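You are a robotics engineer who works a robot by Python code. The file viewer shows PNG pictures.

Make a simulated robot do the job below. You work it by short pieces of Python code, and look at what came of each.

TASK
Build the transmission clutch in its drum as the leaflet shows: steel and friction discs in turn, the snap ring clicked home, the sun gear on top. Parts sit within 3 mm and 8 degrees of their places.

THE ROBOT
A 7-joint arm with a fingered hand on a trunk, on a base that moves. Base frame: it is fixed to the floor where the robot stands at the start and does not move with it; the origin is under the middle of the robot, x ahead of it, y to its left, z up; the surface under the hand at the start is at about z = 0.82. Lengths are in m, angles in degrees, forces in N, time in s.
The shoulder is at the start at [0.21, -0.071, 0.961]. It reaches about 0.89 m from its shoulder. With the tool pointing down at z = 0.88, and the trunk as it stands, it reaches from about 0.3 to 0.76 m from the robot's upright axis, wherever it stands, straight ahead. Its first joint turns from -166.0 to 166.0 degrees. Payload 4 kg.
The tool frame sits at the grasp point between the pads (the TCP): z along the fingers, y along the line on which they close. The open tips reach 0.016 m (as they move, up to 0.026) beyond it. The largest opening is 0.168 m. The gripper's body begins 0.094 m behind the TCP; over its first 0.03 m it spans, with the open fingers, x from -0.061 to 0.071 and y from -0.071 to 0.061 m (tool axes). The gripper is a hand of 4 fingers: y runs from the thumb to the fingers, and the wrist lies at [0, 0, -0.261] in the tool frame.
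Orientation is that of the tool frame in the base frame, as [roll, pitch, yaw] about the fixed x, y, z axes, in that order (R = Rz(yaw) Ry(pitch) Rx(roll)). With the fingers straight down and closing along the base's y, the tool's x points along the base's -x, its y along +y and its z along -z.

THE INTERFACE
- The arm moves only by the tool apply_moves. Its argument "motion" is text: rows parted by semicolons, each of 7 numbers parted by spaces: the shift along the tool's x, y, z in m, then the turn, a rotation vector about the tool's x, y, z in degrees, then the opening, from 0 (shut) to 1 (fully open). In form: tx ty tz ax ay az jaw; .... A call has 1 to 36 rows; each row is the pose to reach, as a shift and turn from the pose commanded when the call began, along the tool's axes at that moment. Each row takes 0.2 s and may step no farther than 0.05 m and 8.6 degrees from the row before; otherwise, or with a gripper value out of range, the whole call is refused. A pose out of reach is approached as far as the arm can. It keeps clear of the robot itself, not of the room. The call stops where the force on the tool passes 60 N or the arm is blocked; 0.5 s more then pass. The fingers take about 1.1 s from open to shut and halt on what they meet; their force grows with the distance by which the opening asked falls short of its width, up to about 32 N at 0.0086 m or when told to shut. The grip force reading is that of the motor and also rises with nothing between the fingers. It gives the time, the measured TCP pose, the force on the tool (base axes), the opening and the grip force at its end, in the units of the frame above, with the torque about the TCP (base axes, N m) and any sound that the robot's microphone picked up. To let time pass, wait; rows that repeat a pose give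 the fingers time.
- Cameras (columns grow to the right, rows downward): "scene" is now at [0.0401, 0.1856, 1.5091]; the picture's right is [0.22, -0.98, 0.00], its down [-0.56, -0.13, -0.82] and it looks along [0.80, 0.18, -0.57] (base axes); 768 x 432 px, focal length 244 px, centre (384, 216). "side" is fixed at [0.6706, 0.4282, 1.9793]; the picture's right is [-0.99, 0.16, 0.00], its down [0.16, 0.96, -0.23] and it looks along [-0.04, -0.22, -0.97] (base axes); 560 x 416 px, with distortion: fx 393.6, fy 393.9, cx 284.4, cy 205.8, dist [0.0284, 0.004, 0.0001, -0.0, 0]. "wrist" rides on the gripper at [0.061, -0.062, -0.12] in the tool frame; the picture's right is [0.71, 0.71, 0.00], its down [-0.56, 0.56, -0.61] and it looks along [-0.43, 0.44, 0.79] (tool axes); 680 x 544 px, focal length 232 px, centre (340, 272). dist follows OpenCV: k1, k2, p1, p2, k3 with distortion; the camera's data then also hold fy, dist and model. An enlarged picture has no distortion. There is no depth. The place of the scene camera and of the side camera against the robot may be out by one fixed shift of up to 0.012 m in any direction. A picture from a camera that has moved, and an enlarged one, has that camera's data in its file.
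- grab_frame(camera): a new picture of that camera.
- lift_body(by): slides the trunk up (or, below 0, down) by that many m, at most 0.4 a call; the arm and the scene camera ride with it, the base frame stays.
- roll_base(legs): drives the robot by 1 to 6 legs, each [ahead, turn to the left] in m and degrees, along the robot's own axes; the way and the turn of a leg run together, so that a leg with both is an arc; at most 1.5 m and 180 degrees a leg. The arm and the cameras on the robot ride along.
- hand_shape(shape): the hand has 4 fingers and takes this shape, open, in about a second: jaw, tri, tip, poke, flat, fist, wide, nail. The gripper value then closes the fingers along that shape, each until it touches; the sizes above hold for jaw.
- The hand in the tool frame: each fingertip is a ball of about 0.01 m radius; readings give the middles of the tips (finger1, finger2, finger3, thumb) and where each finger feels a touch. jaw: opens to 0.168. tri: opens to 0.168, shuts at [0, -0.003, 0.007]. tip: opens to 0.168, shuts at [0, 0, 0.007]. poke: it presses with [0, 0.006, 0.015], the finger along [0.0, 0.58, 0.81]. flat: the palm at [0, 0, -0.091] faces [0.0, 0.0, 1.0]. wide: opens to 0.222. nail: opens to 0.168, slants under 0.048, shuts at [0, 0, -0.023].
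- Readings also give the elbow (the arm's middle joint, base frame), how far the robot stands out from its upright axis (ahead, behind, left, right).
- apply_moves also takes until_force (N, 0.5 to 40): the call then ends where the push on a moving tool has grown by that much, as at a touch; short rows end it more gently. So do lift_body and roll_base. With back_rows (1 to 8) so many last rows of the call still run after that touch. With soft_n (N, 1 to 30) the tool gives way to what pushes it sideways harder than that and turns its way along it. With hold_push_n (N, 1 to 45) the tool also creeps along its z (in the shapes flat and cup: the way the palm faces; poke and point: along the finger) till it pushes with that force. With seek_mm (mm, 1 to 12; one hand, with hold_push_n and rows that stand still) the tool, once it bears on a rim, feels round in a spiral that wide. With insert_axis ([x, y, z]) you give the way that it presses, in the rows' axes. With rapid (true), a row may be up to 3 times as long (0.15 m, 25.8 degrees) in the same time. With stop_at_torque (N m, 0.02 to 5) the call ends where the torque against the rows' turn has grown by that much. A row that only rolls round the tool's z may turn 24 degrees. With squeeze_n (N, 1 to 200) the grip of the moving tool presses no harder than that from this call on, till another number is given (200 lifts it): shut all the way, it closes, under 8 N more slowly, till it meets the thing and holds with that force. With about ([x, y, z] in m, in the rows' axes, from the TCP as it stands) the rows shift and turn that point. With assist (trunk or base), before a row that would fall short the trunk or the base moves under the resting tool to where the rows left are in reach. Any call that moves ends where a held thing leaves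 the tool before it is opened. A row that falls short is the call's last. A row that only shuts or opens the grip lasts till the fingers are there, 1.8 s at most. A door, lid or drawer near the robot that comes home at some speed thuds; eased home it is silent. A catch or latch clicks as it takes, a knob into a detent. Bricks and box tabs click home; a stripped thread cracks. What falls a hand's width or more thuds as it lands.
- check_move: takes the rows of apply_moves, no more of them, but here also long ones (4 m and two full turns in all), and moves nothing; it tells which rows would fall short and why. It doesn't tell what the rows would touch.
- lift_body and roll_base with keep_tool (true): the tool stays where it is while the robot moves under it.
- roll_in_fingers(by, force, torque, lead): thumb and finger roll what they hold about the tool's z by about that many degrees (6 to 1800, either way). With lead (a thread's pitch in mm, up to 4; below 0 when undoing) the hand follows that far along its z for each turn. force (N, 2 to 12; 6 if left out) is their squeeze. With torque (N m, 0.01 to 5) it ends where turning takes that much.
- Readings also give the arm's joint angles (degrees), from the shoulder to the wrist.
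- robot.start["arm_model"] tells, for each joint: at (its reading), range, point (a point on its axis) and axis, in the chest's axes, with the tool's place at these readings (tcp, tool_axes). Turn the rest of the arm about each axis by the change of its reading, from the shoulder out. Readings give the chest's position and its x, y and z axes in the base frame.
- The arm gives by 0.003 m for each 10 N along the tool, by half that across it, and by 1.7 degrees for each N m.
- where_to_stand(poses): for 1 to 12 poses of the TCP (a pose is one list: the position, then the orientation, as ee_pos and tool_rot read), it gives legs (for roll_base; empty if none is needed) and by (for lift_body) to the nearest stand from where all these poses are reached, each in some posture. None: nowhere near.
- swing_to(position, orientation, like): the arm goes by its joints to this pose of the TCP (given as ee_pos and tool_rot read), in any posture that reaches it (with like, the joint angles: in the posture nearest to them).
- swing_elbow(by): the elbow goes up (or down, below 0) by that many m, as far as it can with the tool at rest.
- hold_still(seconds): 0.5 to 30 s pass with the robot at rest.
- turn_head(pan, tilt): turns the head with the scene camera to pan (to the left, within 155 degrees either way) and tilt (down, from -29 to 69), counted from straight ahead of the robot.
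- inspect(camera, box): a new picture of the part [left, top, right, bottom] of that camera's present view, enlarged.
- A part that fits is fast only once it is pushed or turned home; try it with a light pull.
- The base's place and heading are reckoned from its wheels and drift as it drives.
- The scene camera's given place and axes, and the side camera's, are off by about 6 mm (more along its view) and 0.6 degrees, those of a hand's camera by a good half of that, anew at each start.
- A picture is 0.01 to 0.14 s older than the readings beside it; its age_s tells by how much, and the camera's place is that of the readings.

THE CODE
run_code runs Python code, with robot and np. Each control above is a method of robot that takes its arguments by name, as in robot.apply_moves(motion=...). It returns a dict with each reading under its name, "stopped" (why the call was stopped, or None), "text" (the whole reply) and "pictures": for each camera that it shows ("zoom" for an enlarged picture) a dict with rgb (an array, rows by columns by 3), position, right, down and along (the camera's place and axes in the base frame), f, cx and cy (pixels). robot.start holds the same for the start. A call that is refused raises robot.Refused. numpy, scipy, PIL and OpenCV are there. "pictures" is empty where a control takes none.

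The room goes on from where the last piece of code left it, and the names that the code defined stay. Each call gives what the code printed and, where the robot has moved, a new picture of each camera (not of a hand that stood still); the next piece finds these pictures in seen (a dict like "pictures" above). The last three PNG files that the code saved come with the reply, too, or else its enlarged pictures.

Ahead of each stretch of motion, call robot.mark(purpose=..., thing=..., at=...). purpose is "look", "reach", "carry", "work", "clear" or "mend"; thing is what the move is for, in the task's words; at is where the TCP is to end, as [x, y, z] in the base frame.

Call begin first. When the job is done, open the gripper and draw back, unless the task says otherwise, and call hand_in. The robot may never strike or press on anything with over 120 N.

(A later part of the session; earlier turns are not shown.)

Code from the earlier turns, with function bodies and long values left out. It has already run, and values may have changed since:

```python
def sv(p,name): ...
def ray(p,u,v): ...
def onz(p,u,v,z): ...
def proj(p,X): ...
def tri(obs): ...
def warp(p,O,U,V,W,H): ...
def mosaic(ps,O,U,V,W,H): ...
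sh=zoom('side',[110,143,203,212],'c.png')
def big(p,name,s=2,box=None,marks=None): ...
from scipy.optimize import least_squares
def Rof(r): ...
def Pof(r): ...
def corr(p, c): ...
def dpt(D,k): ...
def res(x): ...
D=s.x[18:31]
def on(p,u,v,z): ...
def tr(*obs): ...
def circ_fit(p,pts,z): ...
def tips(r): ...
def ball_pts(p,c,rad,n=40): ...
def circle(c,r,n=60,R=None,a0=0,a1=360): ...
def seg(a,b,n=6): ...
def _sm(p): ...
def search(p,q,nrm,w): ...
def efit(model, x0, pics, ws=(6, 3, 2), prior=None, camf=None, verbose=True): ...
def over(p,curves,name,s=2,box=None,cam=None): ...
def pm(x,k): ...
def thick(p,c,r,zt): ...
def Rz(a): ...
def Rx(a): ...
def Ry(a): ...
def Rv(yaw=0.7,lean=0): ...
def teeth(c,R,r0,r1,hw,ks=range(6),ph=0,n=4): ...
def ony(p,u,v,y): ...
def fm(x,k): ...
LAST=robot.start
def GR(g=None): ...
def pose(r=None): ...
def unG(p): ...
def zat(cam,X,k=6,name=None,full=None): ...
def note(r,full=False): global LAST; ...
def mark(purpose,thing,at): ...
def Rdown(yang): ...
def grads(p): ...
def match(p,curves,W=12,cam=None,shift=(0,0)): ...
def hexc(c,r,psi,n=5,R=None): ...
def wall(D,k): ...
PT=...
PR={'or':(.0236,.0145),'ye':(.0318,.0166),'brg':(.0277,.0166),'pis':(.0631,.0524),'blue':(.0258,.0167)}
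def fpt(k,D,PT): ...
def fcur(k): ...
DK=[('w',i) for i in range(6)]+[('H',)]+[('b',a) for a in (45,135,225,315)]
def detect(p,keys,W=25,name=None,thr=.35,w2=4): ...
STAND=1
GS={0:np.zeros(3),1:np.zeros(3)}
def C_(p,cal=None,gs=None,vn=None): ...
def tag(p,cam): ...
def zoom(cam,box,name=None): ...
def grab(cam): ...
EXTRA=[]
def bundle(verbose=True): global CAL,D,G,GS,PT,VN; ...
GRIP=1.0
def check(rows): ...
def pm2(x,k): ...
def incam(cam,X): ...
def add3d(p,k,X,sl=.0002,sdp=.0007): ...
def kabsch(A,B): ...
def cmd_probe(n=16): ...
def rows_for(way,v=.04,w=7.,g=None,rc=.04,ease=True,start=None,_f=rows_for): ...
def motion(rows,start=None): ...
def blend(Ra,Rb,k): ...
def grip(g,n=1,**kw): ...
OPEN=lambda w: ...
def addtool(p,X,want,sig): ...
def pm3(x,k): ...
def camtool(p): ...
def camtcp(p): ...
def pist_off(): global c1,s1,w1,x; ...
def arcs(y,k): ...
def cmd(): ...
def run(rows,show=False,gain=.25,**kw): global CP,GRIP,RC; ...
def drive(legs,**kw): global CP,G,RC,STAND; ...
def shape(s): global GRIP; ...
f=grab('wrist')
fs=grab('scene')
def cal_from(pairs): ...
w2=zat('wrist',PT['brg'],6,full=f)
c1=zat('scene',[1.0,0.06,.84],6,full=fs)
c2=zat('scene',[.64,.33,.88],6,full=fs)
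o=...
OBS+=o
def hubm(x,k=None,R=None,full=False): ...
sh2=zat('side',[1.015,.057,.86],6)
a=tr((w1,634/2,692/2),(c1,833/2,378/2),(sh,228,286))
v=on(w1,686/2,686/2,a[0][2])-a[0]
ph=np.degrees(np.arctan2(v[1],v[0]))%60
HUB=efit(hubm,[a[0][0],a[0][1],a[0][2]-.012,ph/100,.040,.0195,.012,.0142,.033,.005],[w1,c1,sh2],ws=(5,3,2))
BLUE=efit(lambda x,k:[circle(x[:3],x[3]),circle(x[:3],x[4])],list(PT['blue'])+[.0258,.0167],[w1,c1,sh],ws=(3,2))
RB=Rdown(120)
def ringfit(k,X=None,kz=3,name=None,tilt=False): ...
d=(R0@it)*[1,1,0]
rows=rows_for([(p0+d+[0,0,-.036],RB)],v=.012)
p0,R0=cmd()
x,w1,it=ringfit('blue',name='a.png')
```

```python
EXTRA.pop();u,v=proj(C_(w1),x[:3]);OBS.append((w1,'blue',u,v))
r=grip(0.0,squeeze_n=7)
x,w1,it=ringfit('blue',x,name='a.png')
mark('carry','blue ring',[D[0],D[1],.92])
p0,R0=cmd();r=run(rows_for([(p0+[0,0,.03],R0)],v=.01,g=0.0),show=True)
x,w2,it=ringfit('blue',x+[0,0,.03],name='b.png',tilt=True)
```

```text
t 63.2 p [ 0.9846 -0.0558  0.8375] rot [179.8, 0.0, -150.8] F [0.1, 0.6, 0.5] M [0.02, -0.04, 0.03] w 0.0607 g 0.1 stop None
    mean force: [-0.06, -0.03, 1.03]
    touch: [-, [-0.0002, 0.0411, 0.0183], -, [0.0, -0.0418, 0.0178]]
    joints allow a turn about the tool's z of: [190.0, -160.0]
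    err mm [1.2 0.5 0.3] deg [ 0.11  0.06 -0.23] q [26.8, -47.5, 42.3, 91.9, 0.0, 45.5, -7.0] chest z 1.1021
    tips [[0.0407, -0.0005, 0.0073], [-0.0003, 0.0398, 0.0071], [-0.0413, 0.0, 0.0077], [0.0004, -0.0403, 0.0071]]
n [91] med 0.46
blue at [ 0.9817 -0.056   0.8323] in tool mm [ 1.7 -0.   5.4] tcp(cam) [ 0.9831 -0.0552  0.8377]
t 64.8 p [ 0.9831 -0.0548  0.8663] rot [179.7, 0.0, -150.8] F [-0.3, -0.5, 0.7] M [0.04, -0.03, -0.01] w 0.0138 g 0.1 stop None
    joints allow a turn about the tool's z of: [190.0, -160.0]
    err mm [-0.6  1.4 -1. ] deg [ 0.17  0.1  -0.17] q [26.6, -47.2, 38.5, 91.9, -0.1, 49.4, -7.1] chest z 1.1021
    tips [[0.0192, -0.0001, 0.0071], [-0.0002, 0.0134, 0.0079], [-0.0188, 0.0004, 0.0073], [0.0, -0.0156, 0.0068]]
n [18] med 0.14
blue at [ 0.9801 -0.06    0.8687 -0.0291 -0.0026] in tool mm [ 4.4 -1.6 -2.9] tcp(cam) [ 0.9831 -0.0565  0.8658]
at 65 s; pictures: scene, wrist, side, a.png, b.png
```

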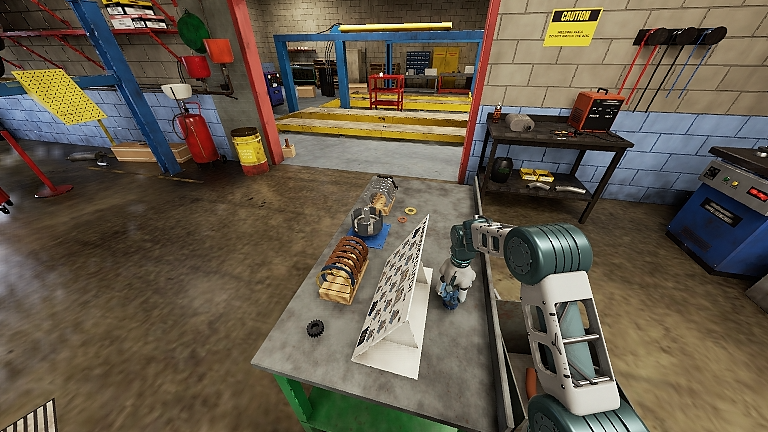

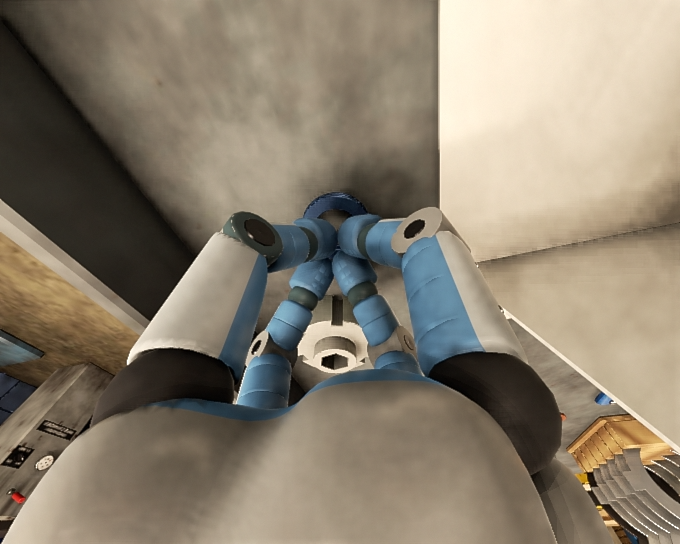

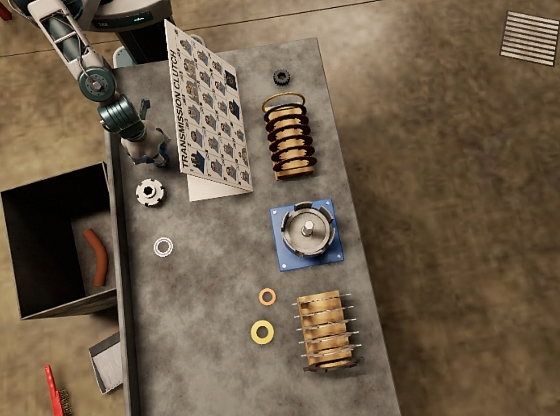

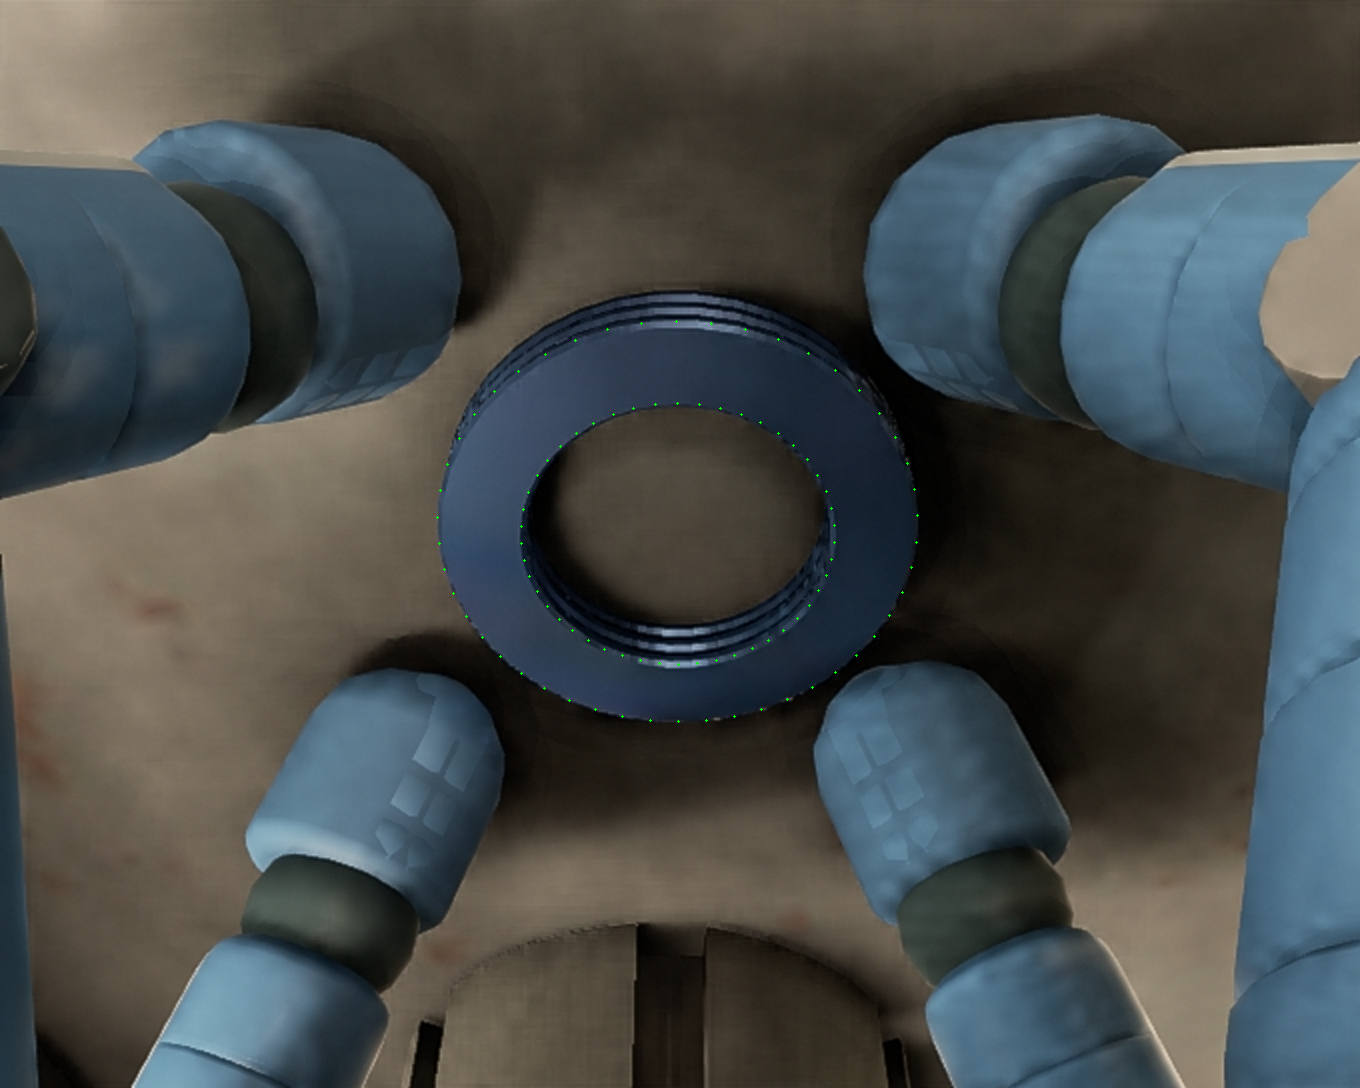

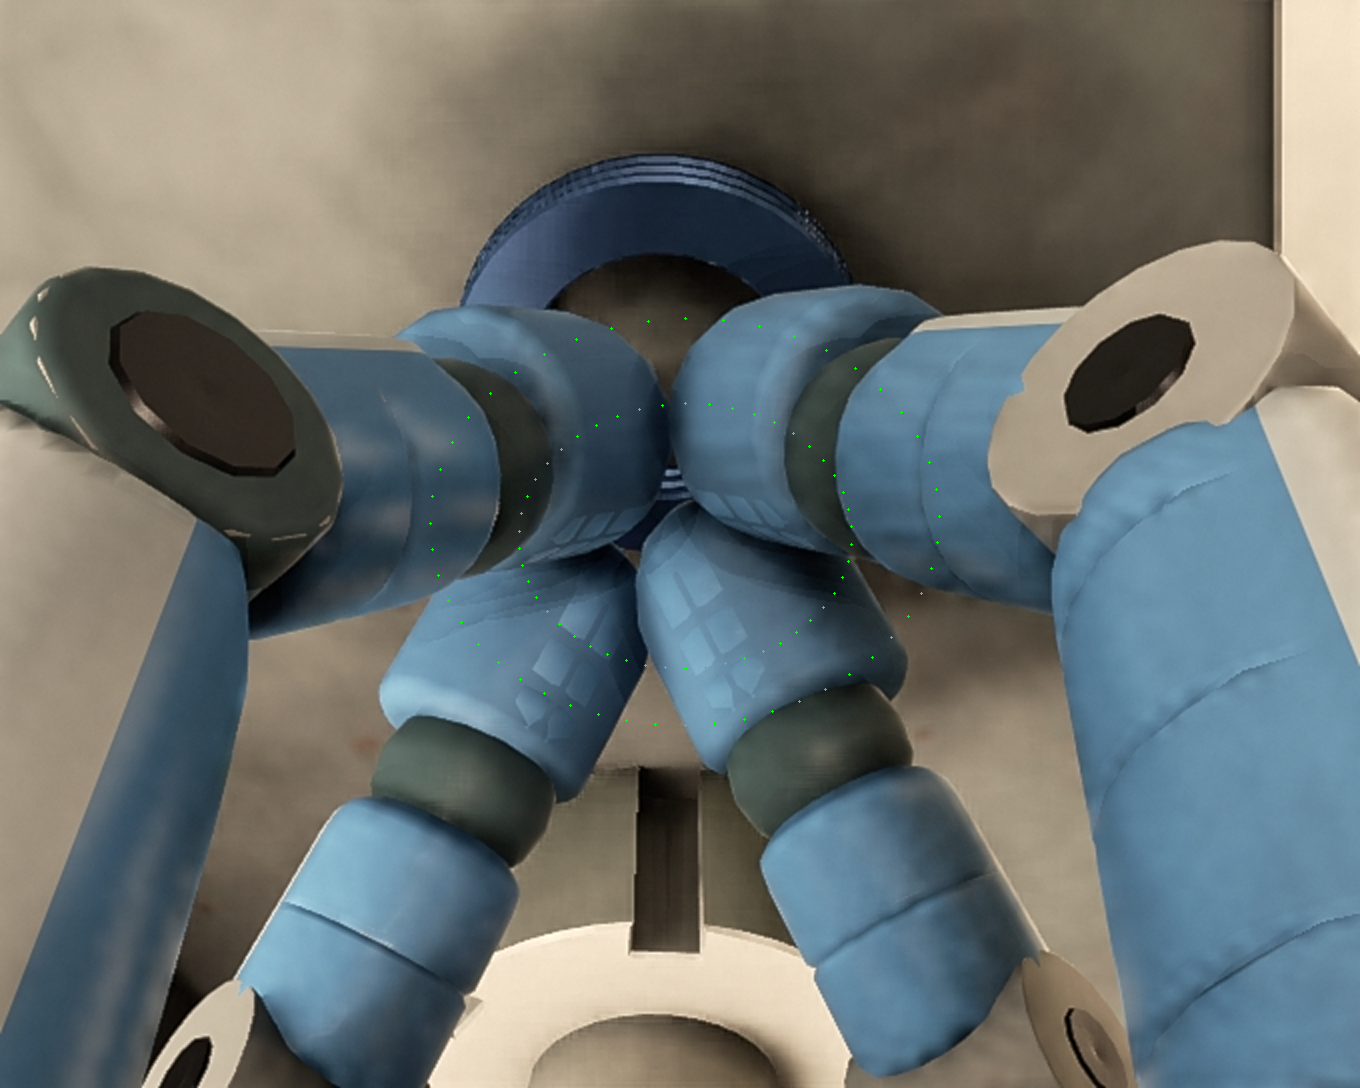

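```python
mark('mend','blue ring',[.9826,-.0535,.8383])
p0,R0=cmd();t_=np.array([.9828,-.0538,.8383]);g_=OPEN(.072)
rows=[(p0,R0,g_)]+rows_for([(t_,RB)],v=.008,g=g_)
r=run(rows,show=True)
def close(sq,tries=4,**kw):
    for i in range(tries):
        r=grip(0.0,n=3 if i==0 else 2,squeeze_n=sq,**kw)
        if r['grip_force']>.6*sq: break
    return r
x,w1,it=ringfit('blue',[.9817,-.056,.8323],name='a.png')
```

```text
t 67.4 p [ 0.9824 -0.0545  0.8378] rot [179.8, 0.0, -150.2] F [-0.1, -0.9, 0.5] M [0.04, -0.01, 0.0] w 0.0723 g 0.0 stop None
    joints allow a turn about the tool's z of: [190.0, -160.0]
    err mm [-0.4 -0.7 -0.5] deg [0.17 0.1  0.29] q [26.3, -46.9, 42.2, 92.0, 0.0, 45.5, -7.6] chest z 1.1021
    tips [[0.0463, 0.0004, 0.0072], [-0.0004, 0.046, 0.0071], [-0.0461, -0.0001, 0.0071], [0.0, -0.046, 0.0061]]
n [85] med 0.46
blue at [ 0.9833 -0.0593  0.833 ] in tool mm [ 1.  -3.3  5.6] tcp(cam) [ 0.9825 -0.056   0.8386]
at 67 s; pictures: scene, wrist, side, a.png
```

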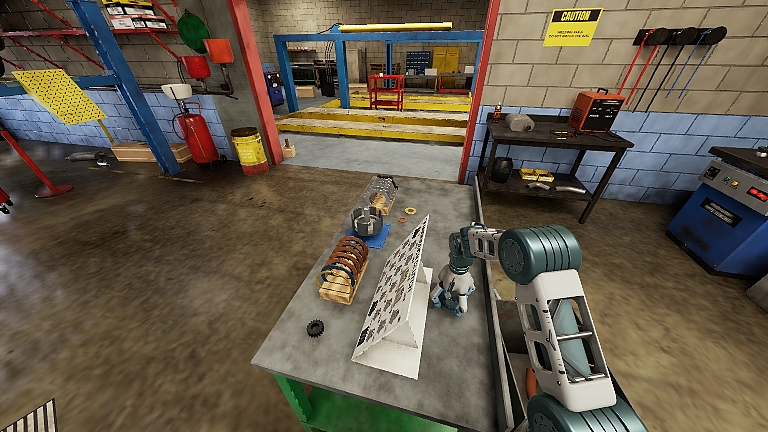

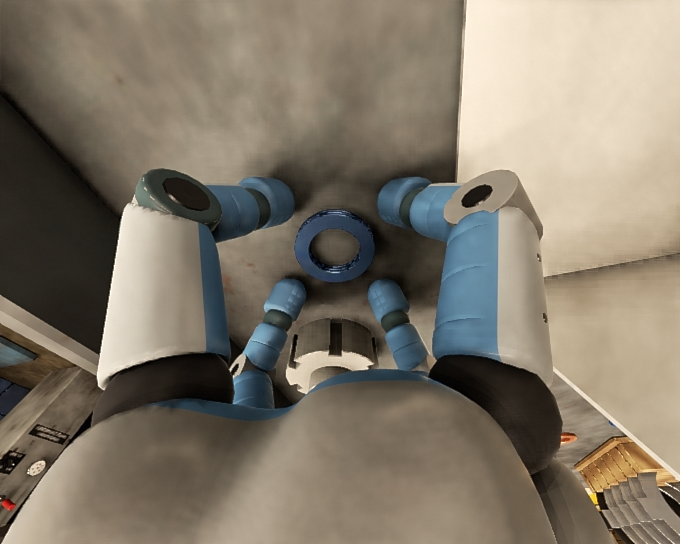

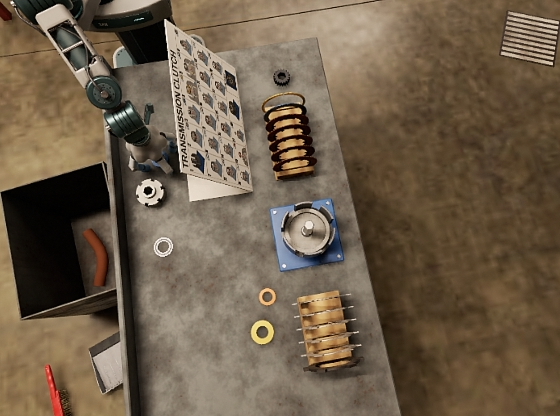

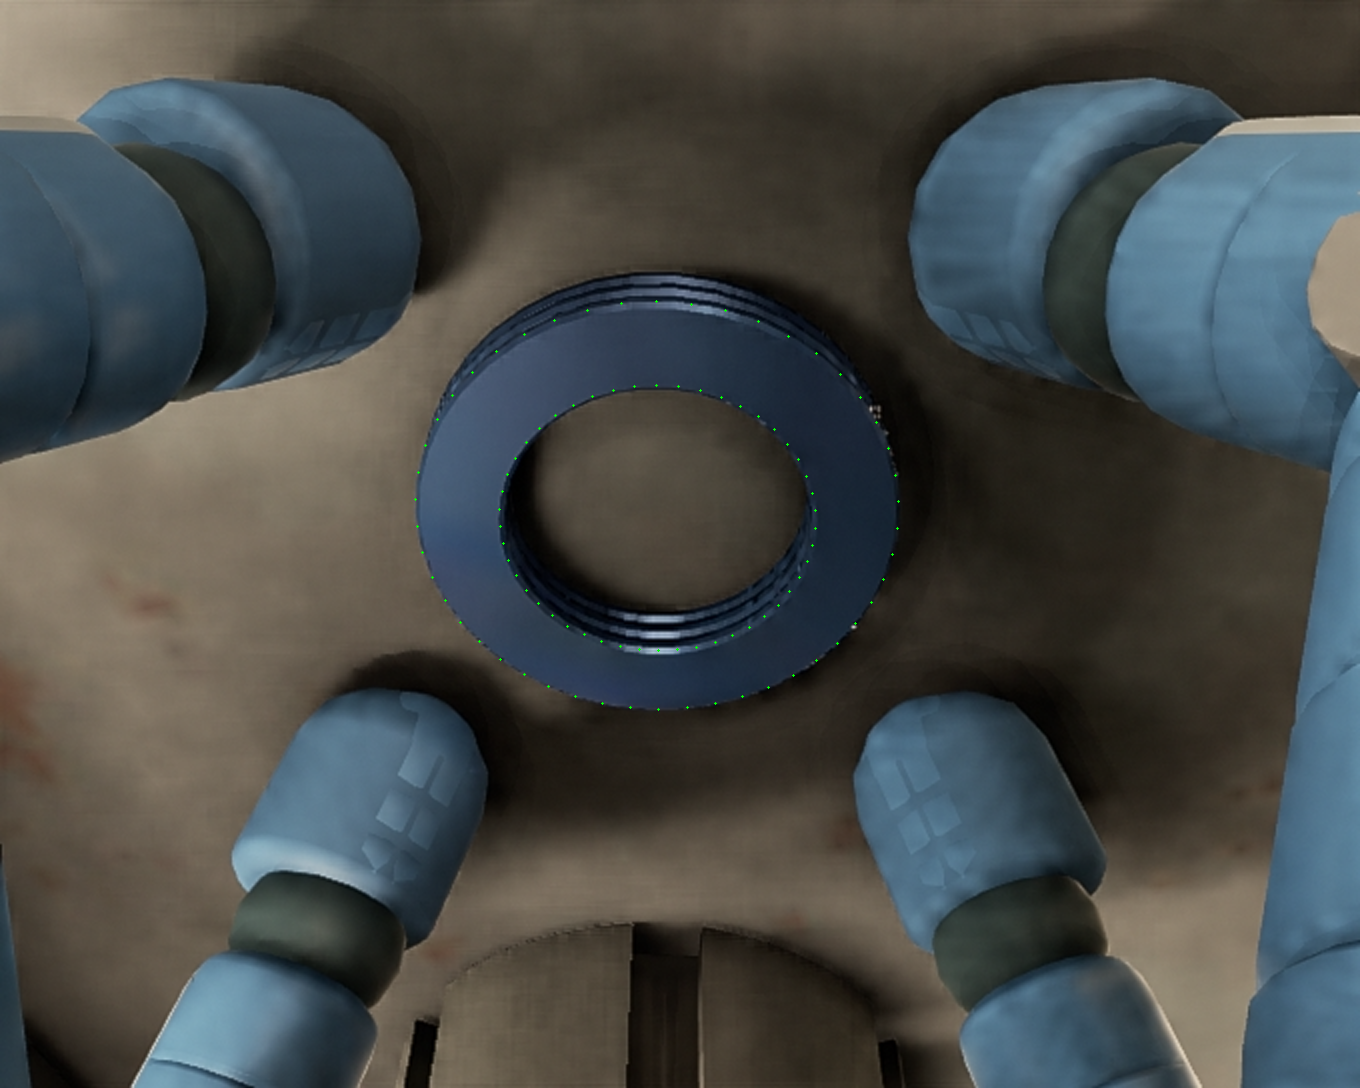

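```python
mark('reach','blue ring',pose()[0])
r=close(7)
x,w1,it=ringfit('blue',x,name='a.png')
if r['grip_force']>4:
    mark('carry','blue ring',[D[0],D[1],.92])
    p0,R0=cmd();r=run(rows_for([(p0+[0,0,.03],R0)],v=.01,g=0.0),show=True)
    x,w2,it=ringfit('blue',x+[0,0,.03],name='b.png',tilt=True)
```

```text
t 69.3 p [ 0.9823 -0.0553  0.8396] rot [179.7, 0.0, -150.2] F [0.6, 0.1, 4.8] M [-0.01, -0.03, 0.01] w 0.048 g 5.5 stop None
    mean force: [0.15, 0.45, 1.76]
    touch: [[0.0264, -0.0007, 0.0112], [0.0007, 0.0249, 0.0123], [-0.0251, -0.0008, 0.0113], [0.001, -0.0278, 0.0113]]
    joints allow a turn about the tool's z of: [190.0, -160.0]
    err mm [-0.4 -1.3  1.4] deg [0.22 0.13 0.22] q [26.3, -46.9, 42.1, 92.0, 0.0, 45.7, -7.6] chest z 1.1022
    tips [[0.0323, 0.0004, 0.0074], [-0.0004, 0.03, 0.0051], [-0.0306, 0.0006, 0.0072], [-0.0005, -0.0324, 0.006]]
n [85] med 0.34
blue at [ 0.9821 -0.0598  0.8331] in tool mm [ 2.4 -3.8  7. ] tcp(cam) [ 0.9823 -0.0553  0.8401]
t 70.4 p [ 0.9827 -0.0544  0.8497] rot [179.8, 0.0, -150.2] F [0.1, -0.9, 0.2] M [0.02, 0.02, 0.04] w 0.0422 g 6.7 stop stopped in row 4: the held thing left the tool; the commanded pose is now the measured one
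    touch: [[0.0269, -0.0024, 0.016], -, [-0.0244, -0.0014, 0.016], [0.0015, -0.0279, 0.0149]]
    joints allow a turn about the tool's z of: [190.0, -160.0]
    stopped in row 4: the held thing left the tool; the commanded pose is now the measured one
    err mm [  0.1  -0.1 -18.8] deg [0.08 0.04 0.16] q [26.1, -46.6, 40.7, 92.1, -0.1, 47.0, -7.7] chest z 1.1021
    tips [[0.0273, 0.0001, 0.0049], [-0.0005, 0.0219, 0.0042], [-0.024, -0.0003, 0.0054], [-0.0005, -0.0277, 0.005]]
n [13] med 0.13
blue at [ 0.98   -0.0663  0.8735 -0.1579  0.0241] in tool mm [  8.2  -8.3 -25.4] tcp(cam) [ 0.9828 -0.0549  0.8481]
at 70 s; pictures: scene, wrist, side, a.png, b.png
```

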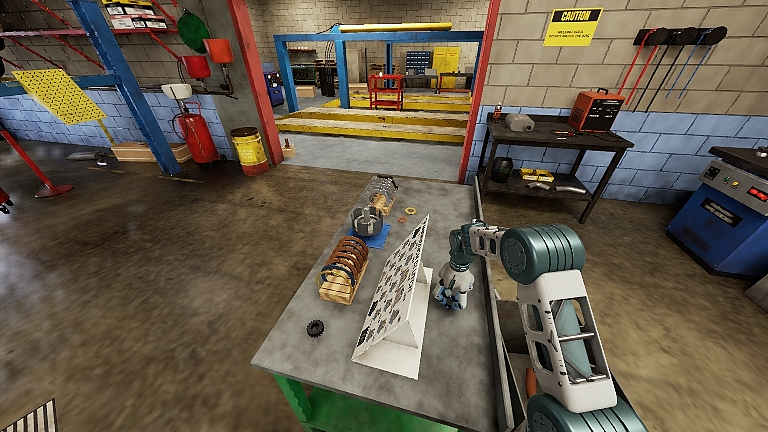

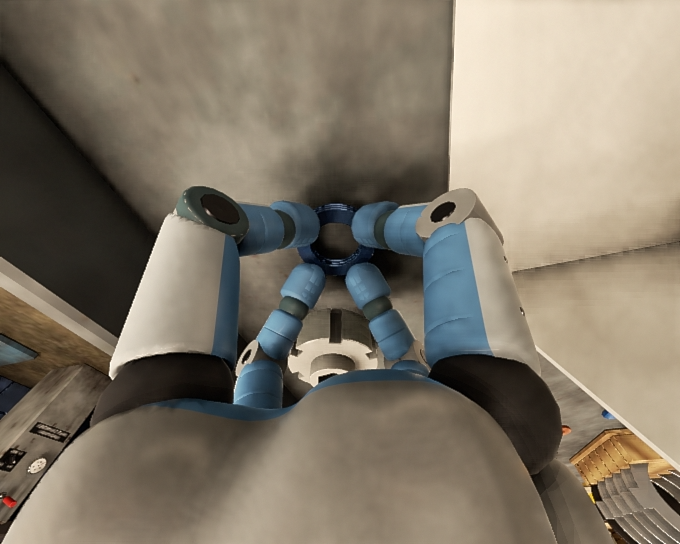

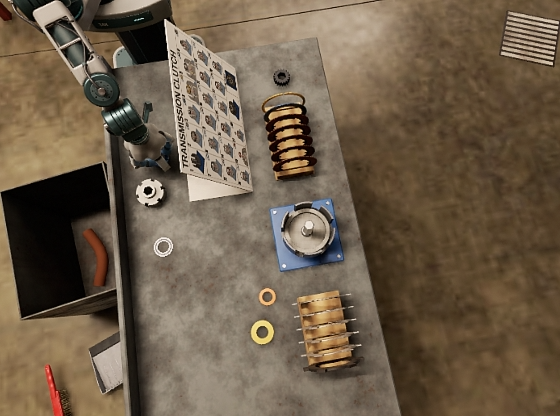

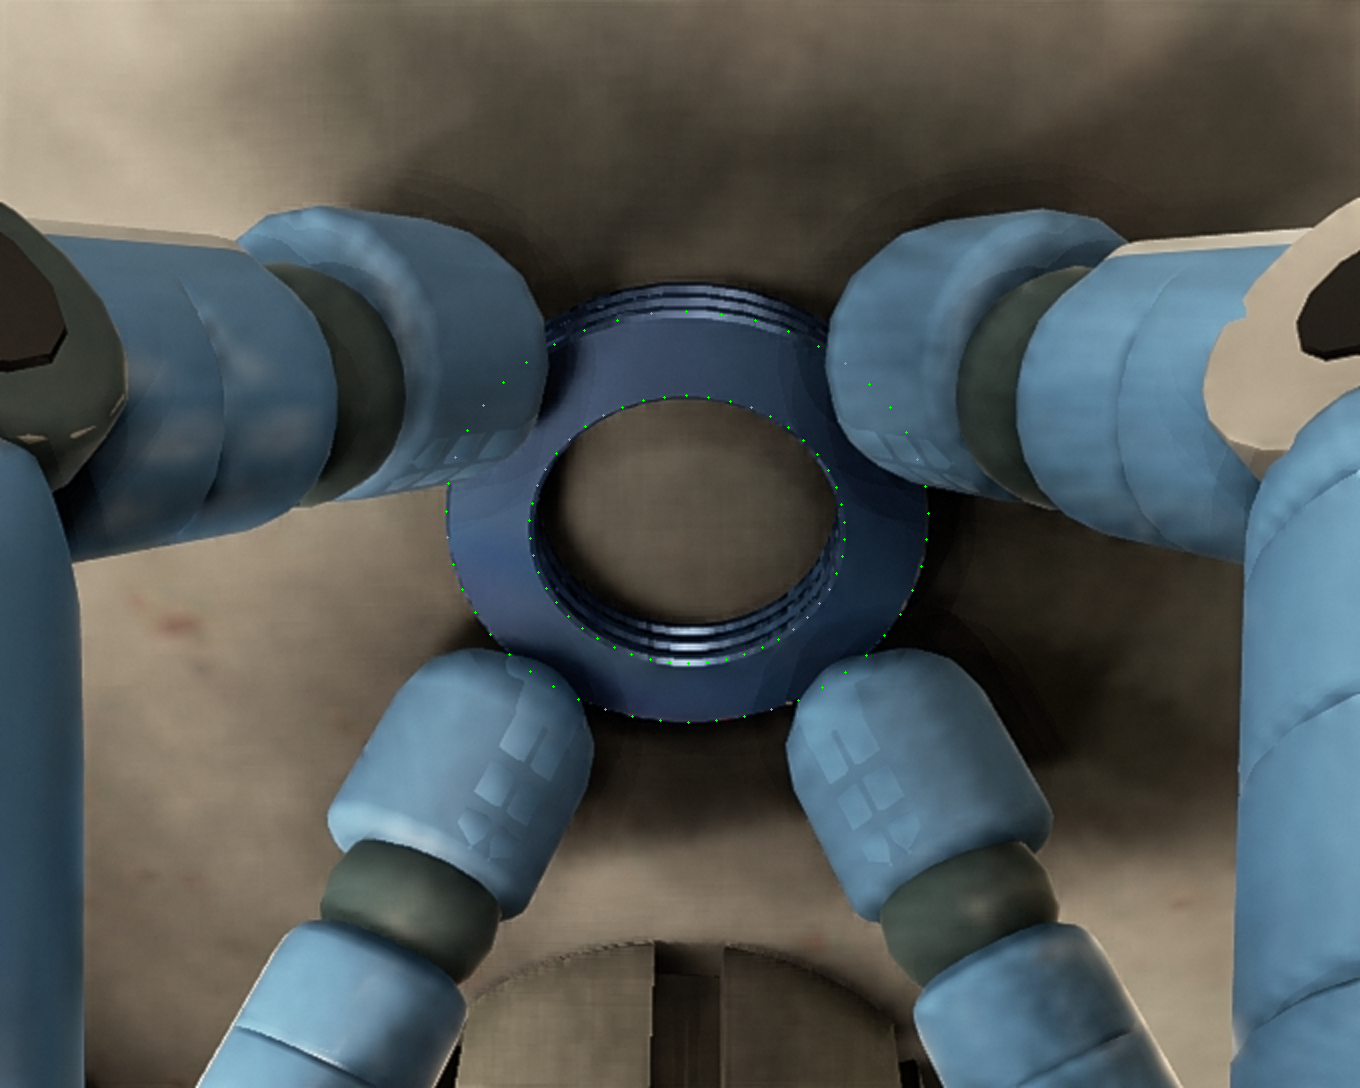

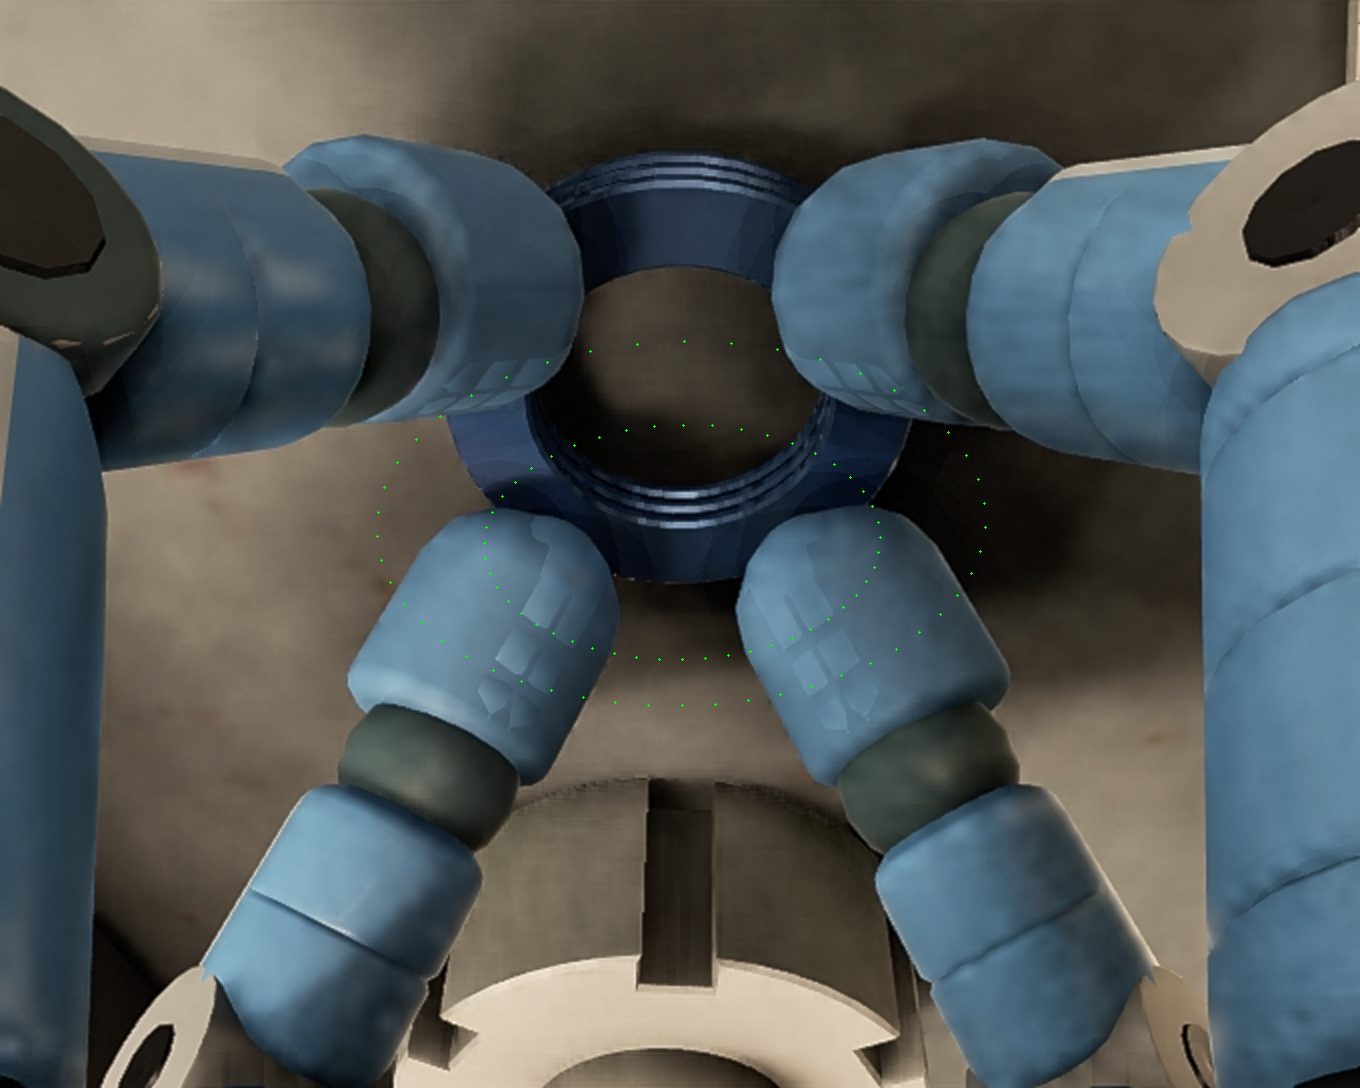

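```python
mark('mend','blue ring',[.9825,-.055,.82])
CP=Pof(LAST);RC=Rof(LAST)
p0,R0=cmd();RN=Rdown(205);g_=OPEN(.075)
rows=[(p0+[0,0,.004],R0,g_)]+rows_for([(p0+[0,0,.04],Rdown(130)),([.9825,-.055,.915],RN)],v=.02,w=8,g=g_,start=(p0+[0,0,.004],R0));check(rows)
r=run(rows)
r=shape('nail');print(r['fingertips'])
p0,R0=cmd();r=run(rows_for([([.9825,-.055,.885],RN)],v=.012,g=OPEN(.066)),show=True)
c1=zat('scene',[.98,-.055,.90],6,'b.png');w1=zat('wrist',[.9825,-.055,.88],1.5,'a.png')
```

```text
every row is in reach
fingertips at the last pose, as now bent (base frame): [[1.015, -0.064, 0.909], [0.984, -0.049, 0.91], [0.994, -0.018, 0.909], [1.028, -0.028, 0.909]]
t 73.4 p [ 0.9825 -0.0552  0.9143] rot [179.7, -0.2, -65.4] F [0.0, 0.5, -0.5] M [0.0, -0.03, -0.02] w 0.0737 g 0.0 stop None
    joints allow a turn about the tool's z of: [270.0, -80.0]
    err mm [ 0.  -0.2 -0.7] deg [-0.31  0.19  0.09] q [29.9, -51.4, 35.4, 86.6, -0.5, 58.2, -91.2] chest z 1.1021
t 74.3 p [ 0.9828 -0.0552  0.9142] rot [179.8, -0.2, -65.5] F [0.1, 0.2, 0.3] M [0.02, 0.01, -0.01] w 0.1667 g 0.1 stop None
[[0.1164, 0.0003, -0.0069], [0.0004, 0.0915, 0.0068], [-0.1156, 0.0, -0.0069], [-0.0007, -0.0928, 0.0077]]
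t 75.7 p [ 0.9824 -0.0561  0.8856] rot [179.8, -0.2, -65.5] F [1.1, 0.3, -0.1] M [0.03, 0.0, 0.0] w 0.0837 g 0.1 stop None
    joints allow a turn about the tool's z of: [270.0, -80.0]
    err mm [-0.1 -1.1  0.6] deg [-0.27  0.1  -0.01] q [30.1, -51.6, 38.3, 88.0, -0.4, 53.9, -91.1] chest z 1.1021
    tips [[0.1242, 0.0001, -0.0132], [-0.0001, 0.0532, 0.0073], [-0.1241, 0.0002, -0.0129], [0.0004, -0.0502, 0.007]]
at 76 s; pictures: scene, wrist, side, b.png, a.png
```

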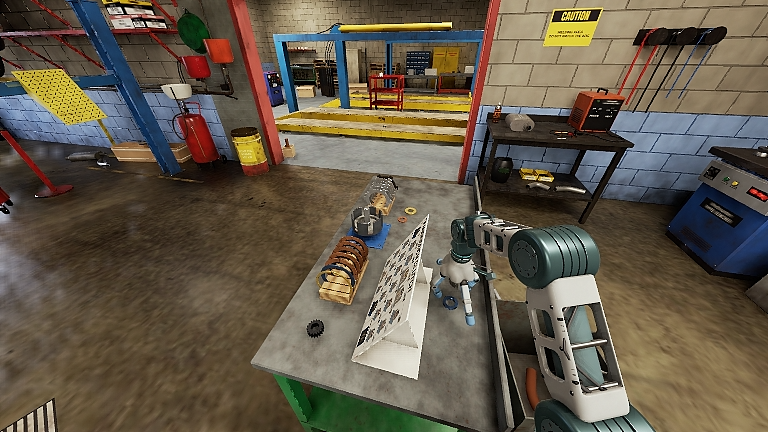

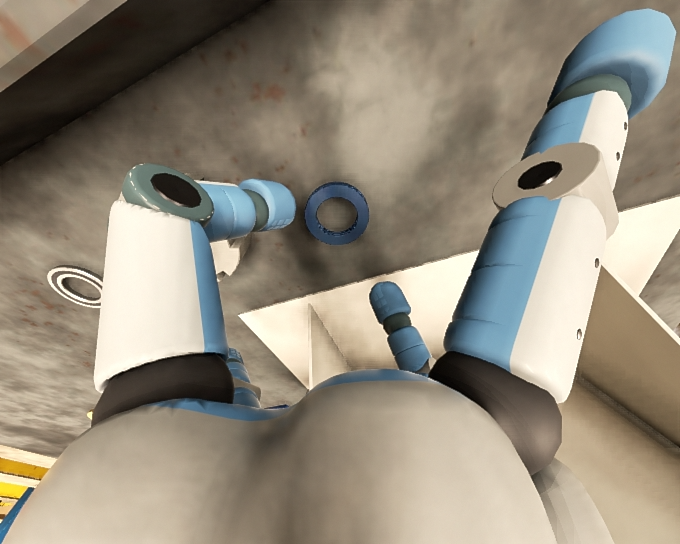

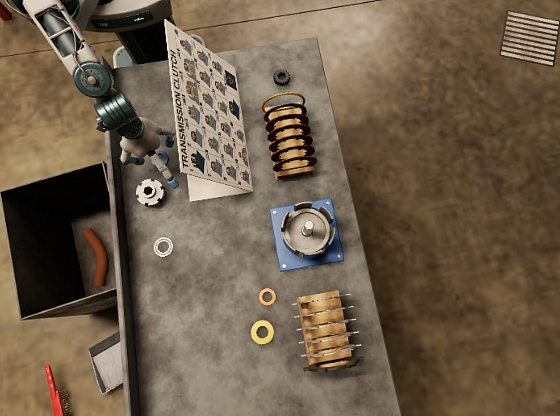

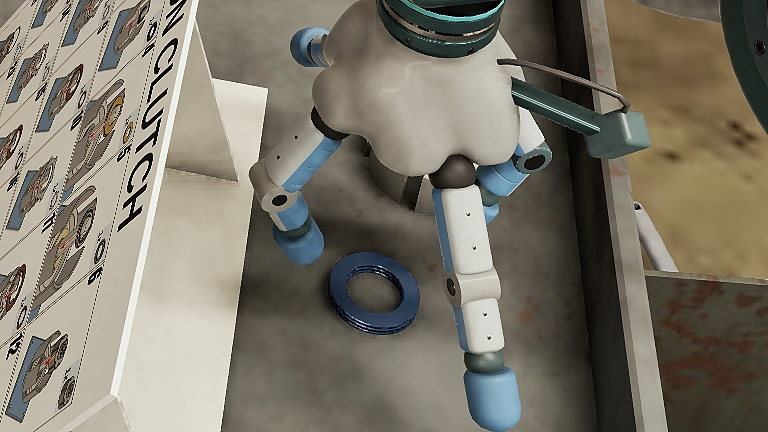

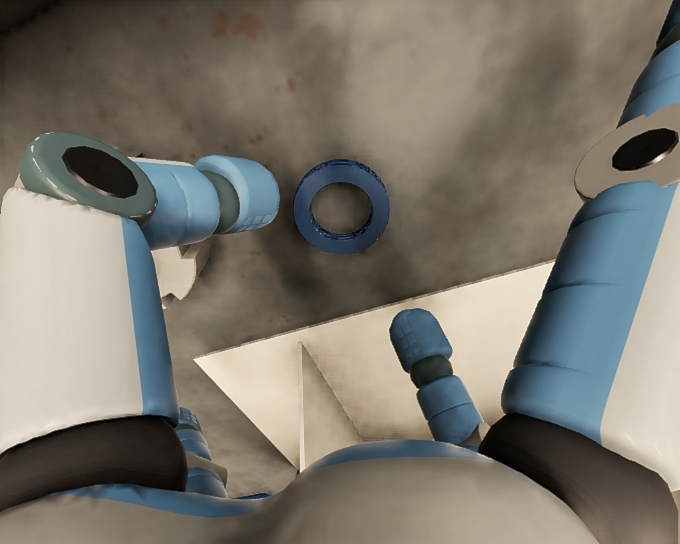

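```python
r=note(robot.hold_still(seconds=0.5));print(r['fingertips'])
c1=zat('scene',[.98,-.055,.89],6);big(c1,'b.png',3,[200,100,620,400]);w1=zat('wrist',[.9825,-.055,.88],2.5);big(w1,'a.png',2)
x,w1,it=ringfit('blue',[.9825,-.055,.831])
```

```text
t 76.4 p [ 0.9825 -0.0561  0.8857] rot [179.8, -0.2, -65.5] F [0.0, -1.0, 0.6] M [-0.01, -0.02, 0.01] w 0.0661 g 0.1 stop None
    mean force: [0.14, 0.08, 0.06]
[[0.1225, -0.0001, -0.0127], [-0.0003, 0.0418, -0.0003], [-0.1221, -0.0001, -0.0136], [-0.0005, -0.0419, -0.0013]]
n [93] med 0.45
blue at [ 0.9861 -0.0569  0.8302] in tool mm [ 2.4 -3.1 54. ] tcp(cam) [ 0.9824 -0.0559  0.8842]
at 76 s; pictures: scene, wrist, side, b.png, a.png
```

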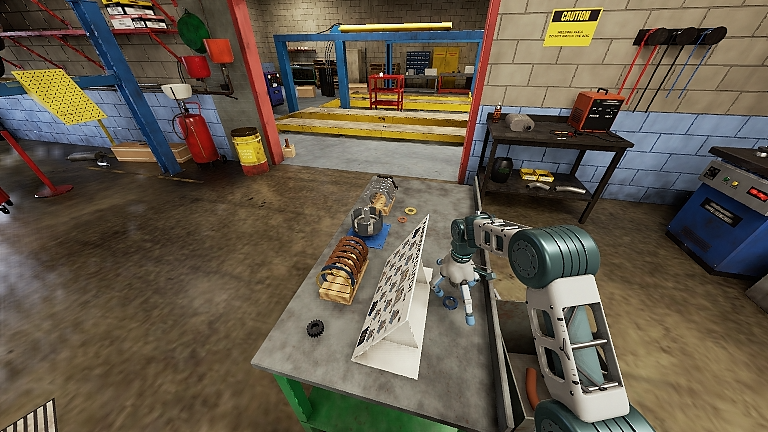

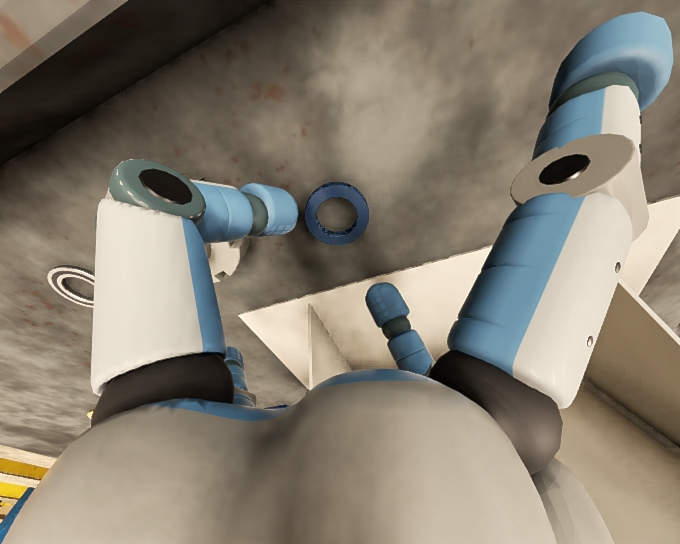

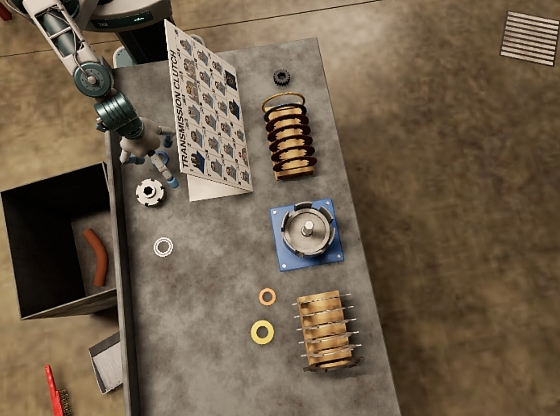

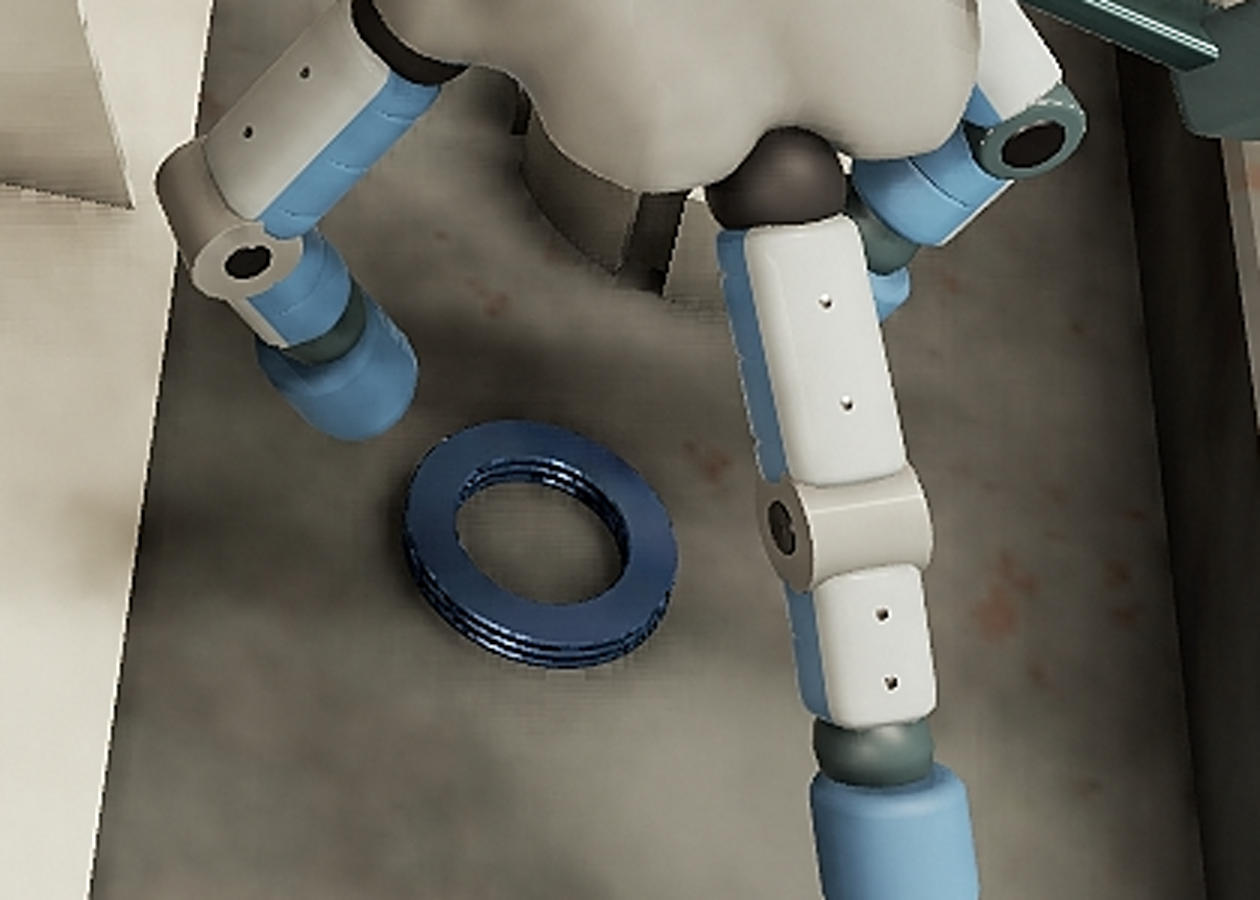

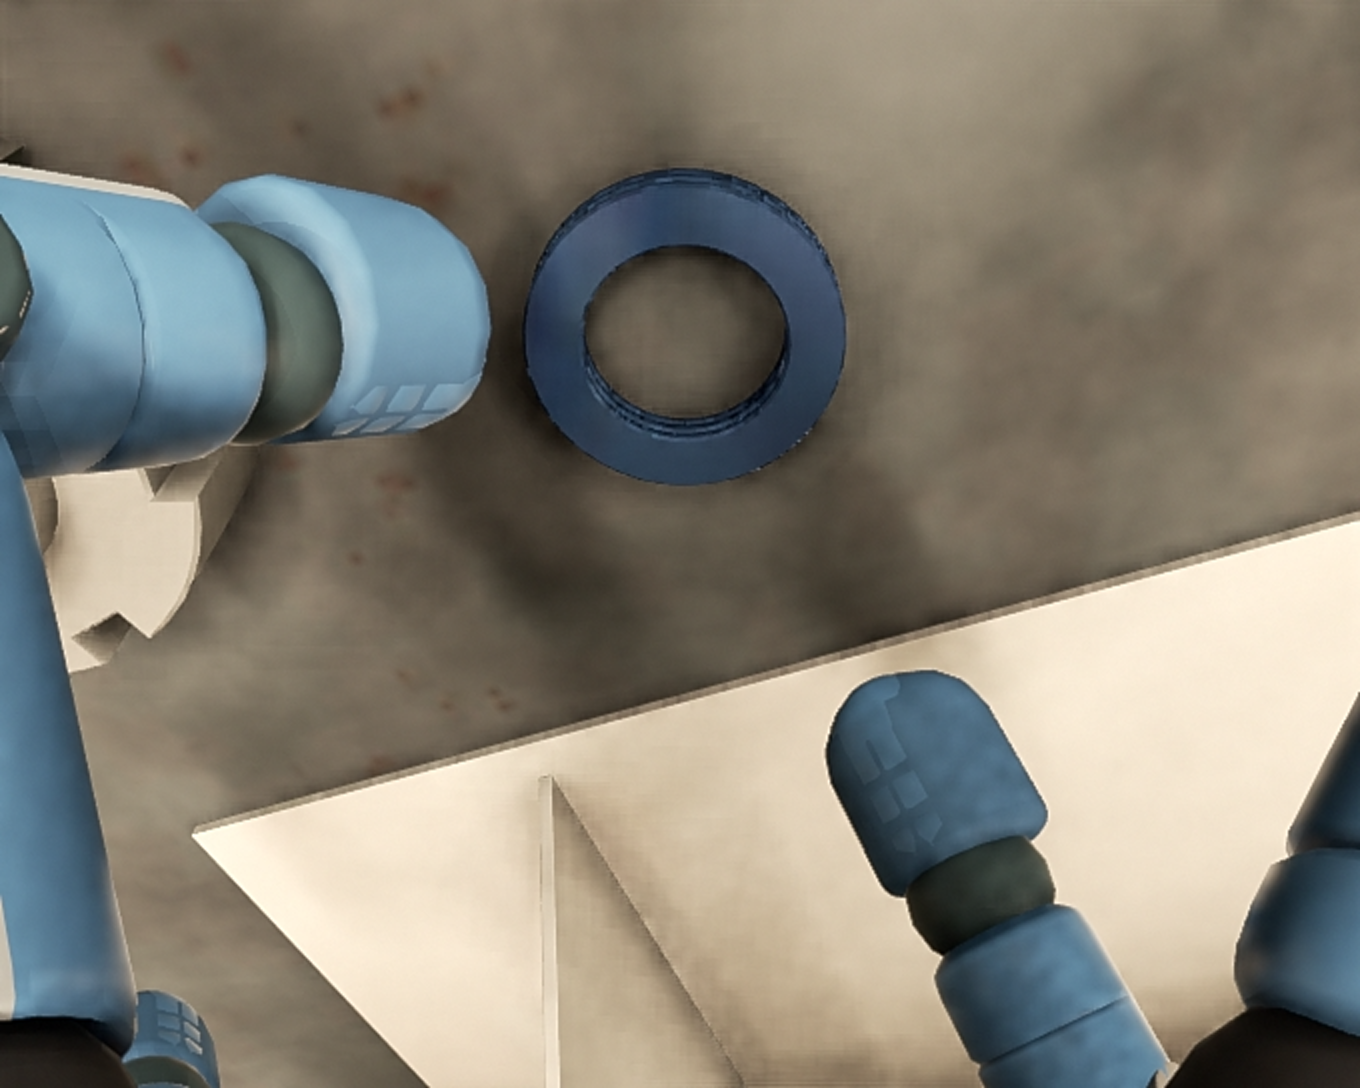

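```python
PR['blue']=(.0264,.0173);T=.8215
x,w1,it=ringfit('blue',[.985,-.056,.828])
p0,R0=cmd();d=(R0@it)*[1,1,0]
r=run(rows_for([(p0+d+[0,0,-.035],RN)],v=.01,g=OPEN(.059)),show=True)
x,w1,it=ringfit('blue',x,name='a.png',kz=2.5)
c1=zat('scene',[.98,-.055,.86],6);big(c1,'b.png',3,[200,100,620,400])
```

```text
n [93] med 0.34
blue at [ 0.9839 -0.0561  0.8252] in tool mm [ 0.8 -1.5 59. ] tcp(cam) [ 0.9824 -0.0559  0.8842]
t 77.9 p [ 0.985  -0.0557  0.8472] rot [-179.8, 0.1, -65.5] F [-0.3, 0.3, -0.1] M [0.05, 0.01, 0.01] w 0.0616 g 6.7 stop None
    joints allow a turn about the tool's z of: [270.0, -80.0]
    err mm [ 0.9 -0.3 -3. ] deg [ 0.18 -0.14 -0.01] q [33.1, -55.4, 43.8, 87.1, 0.5, 49.1, -90.9] chest z 1.1047
    tips [[0.1204, 0.0004, -0.0103], [0.0003, 0.0358, -0.0081], [-0.1215, -0.0002, -0.0102], [0.0, -0.0378, -0.0063]]
n [92] med 0.43
blue at [ 0.9839 -0.0561  0.8277] in tool mm [ 0.1  0.8 20.7] tcp(cam) [ 0.9844 -0.0557  0.8484]
at 78 s; pictures: scene, wrist, side, a.png, b.png
```

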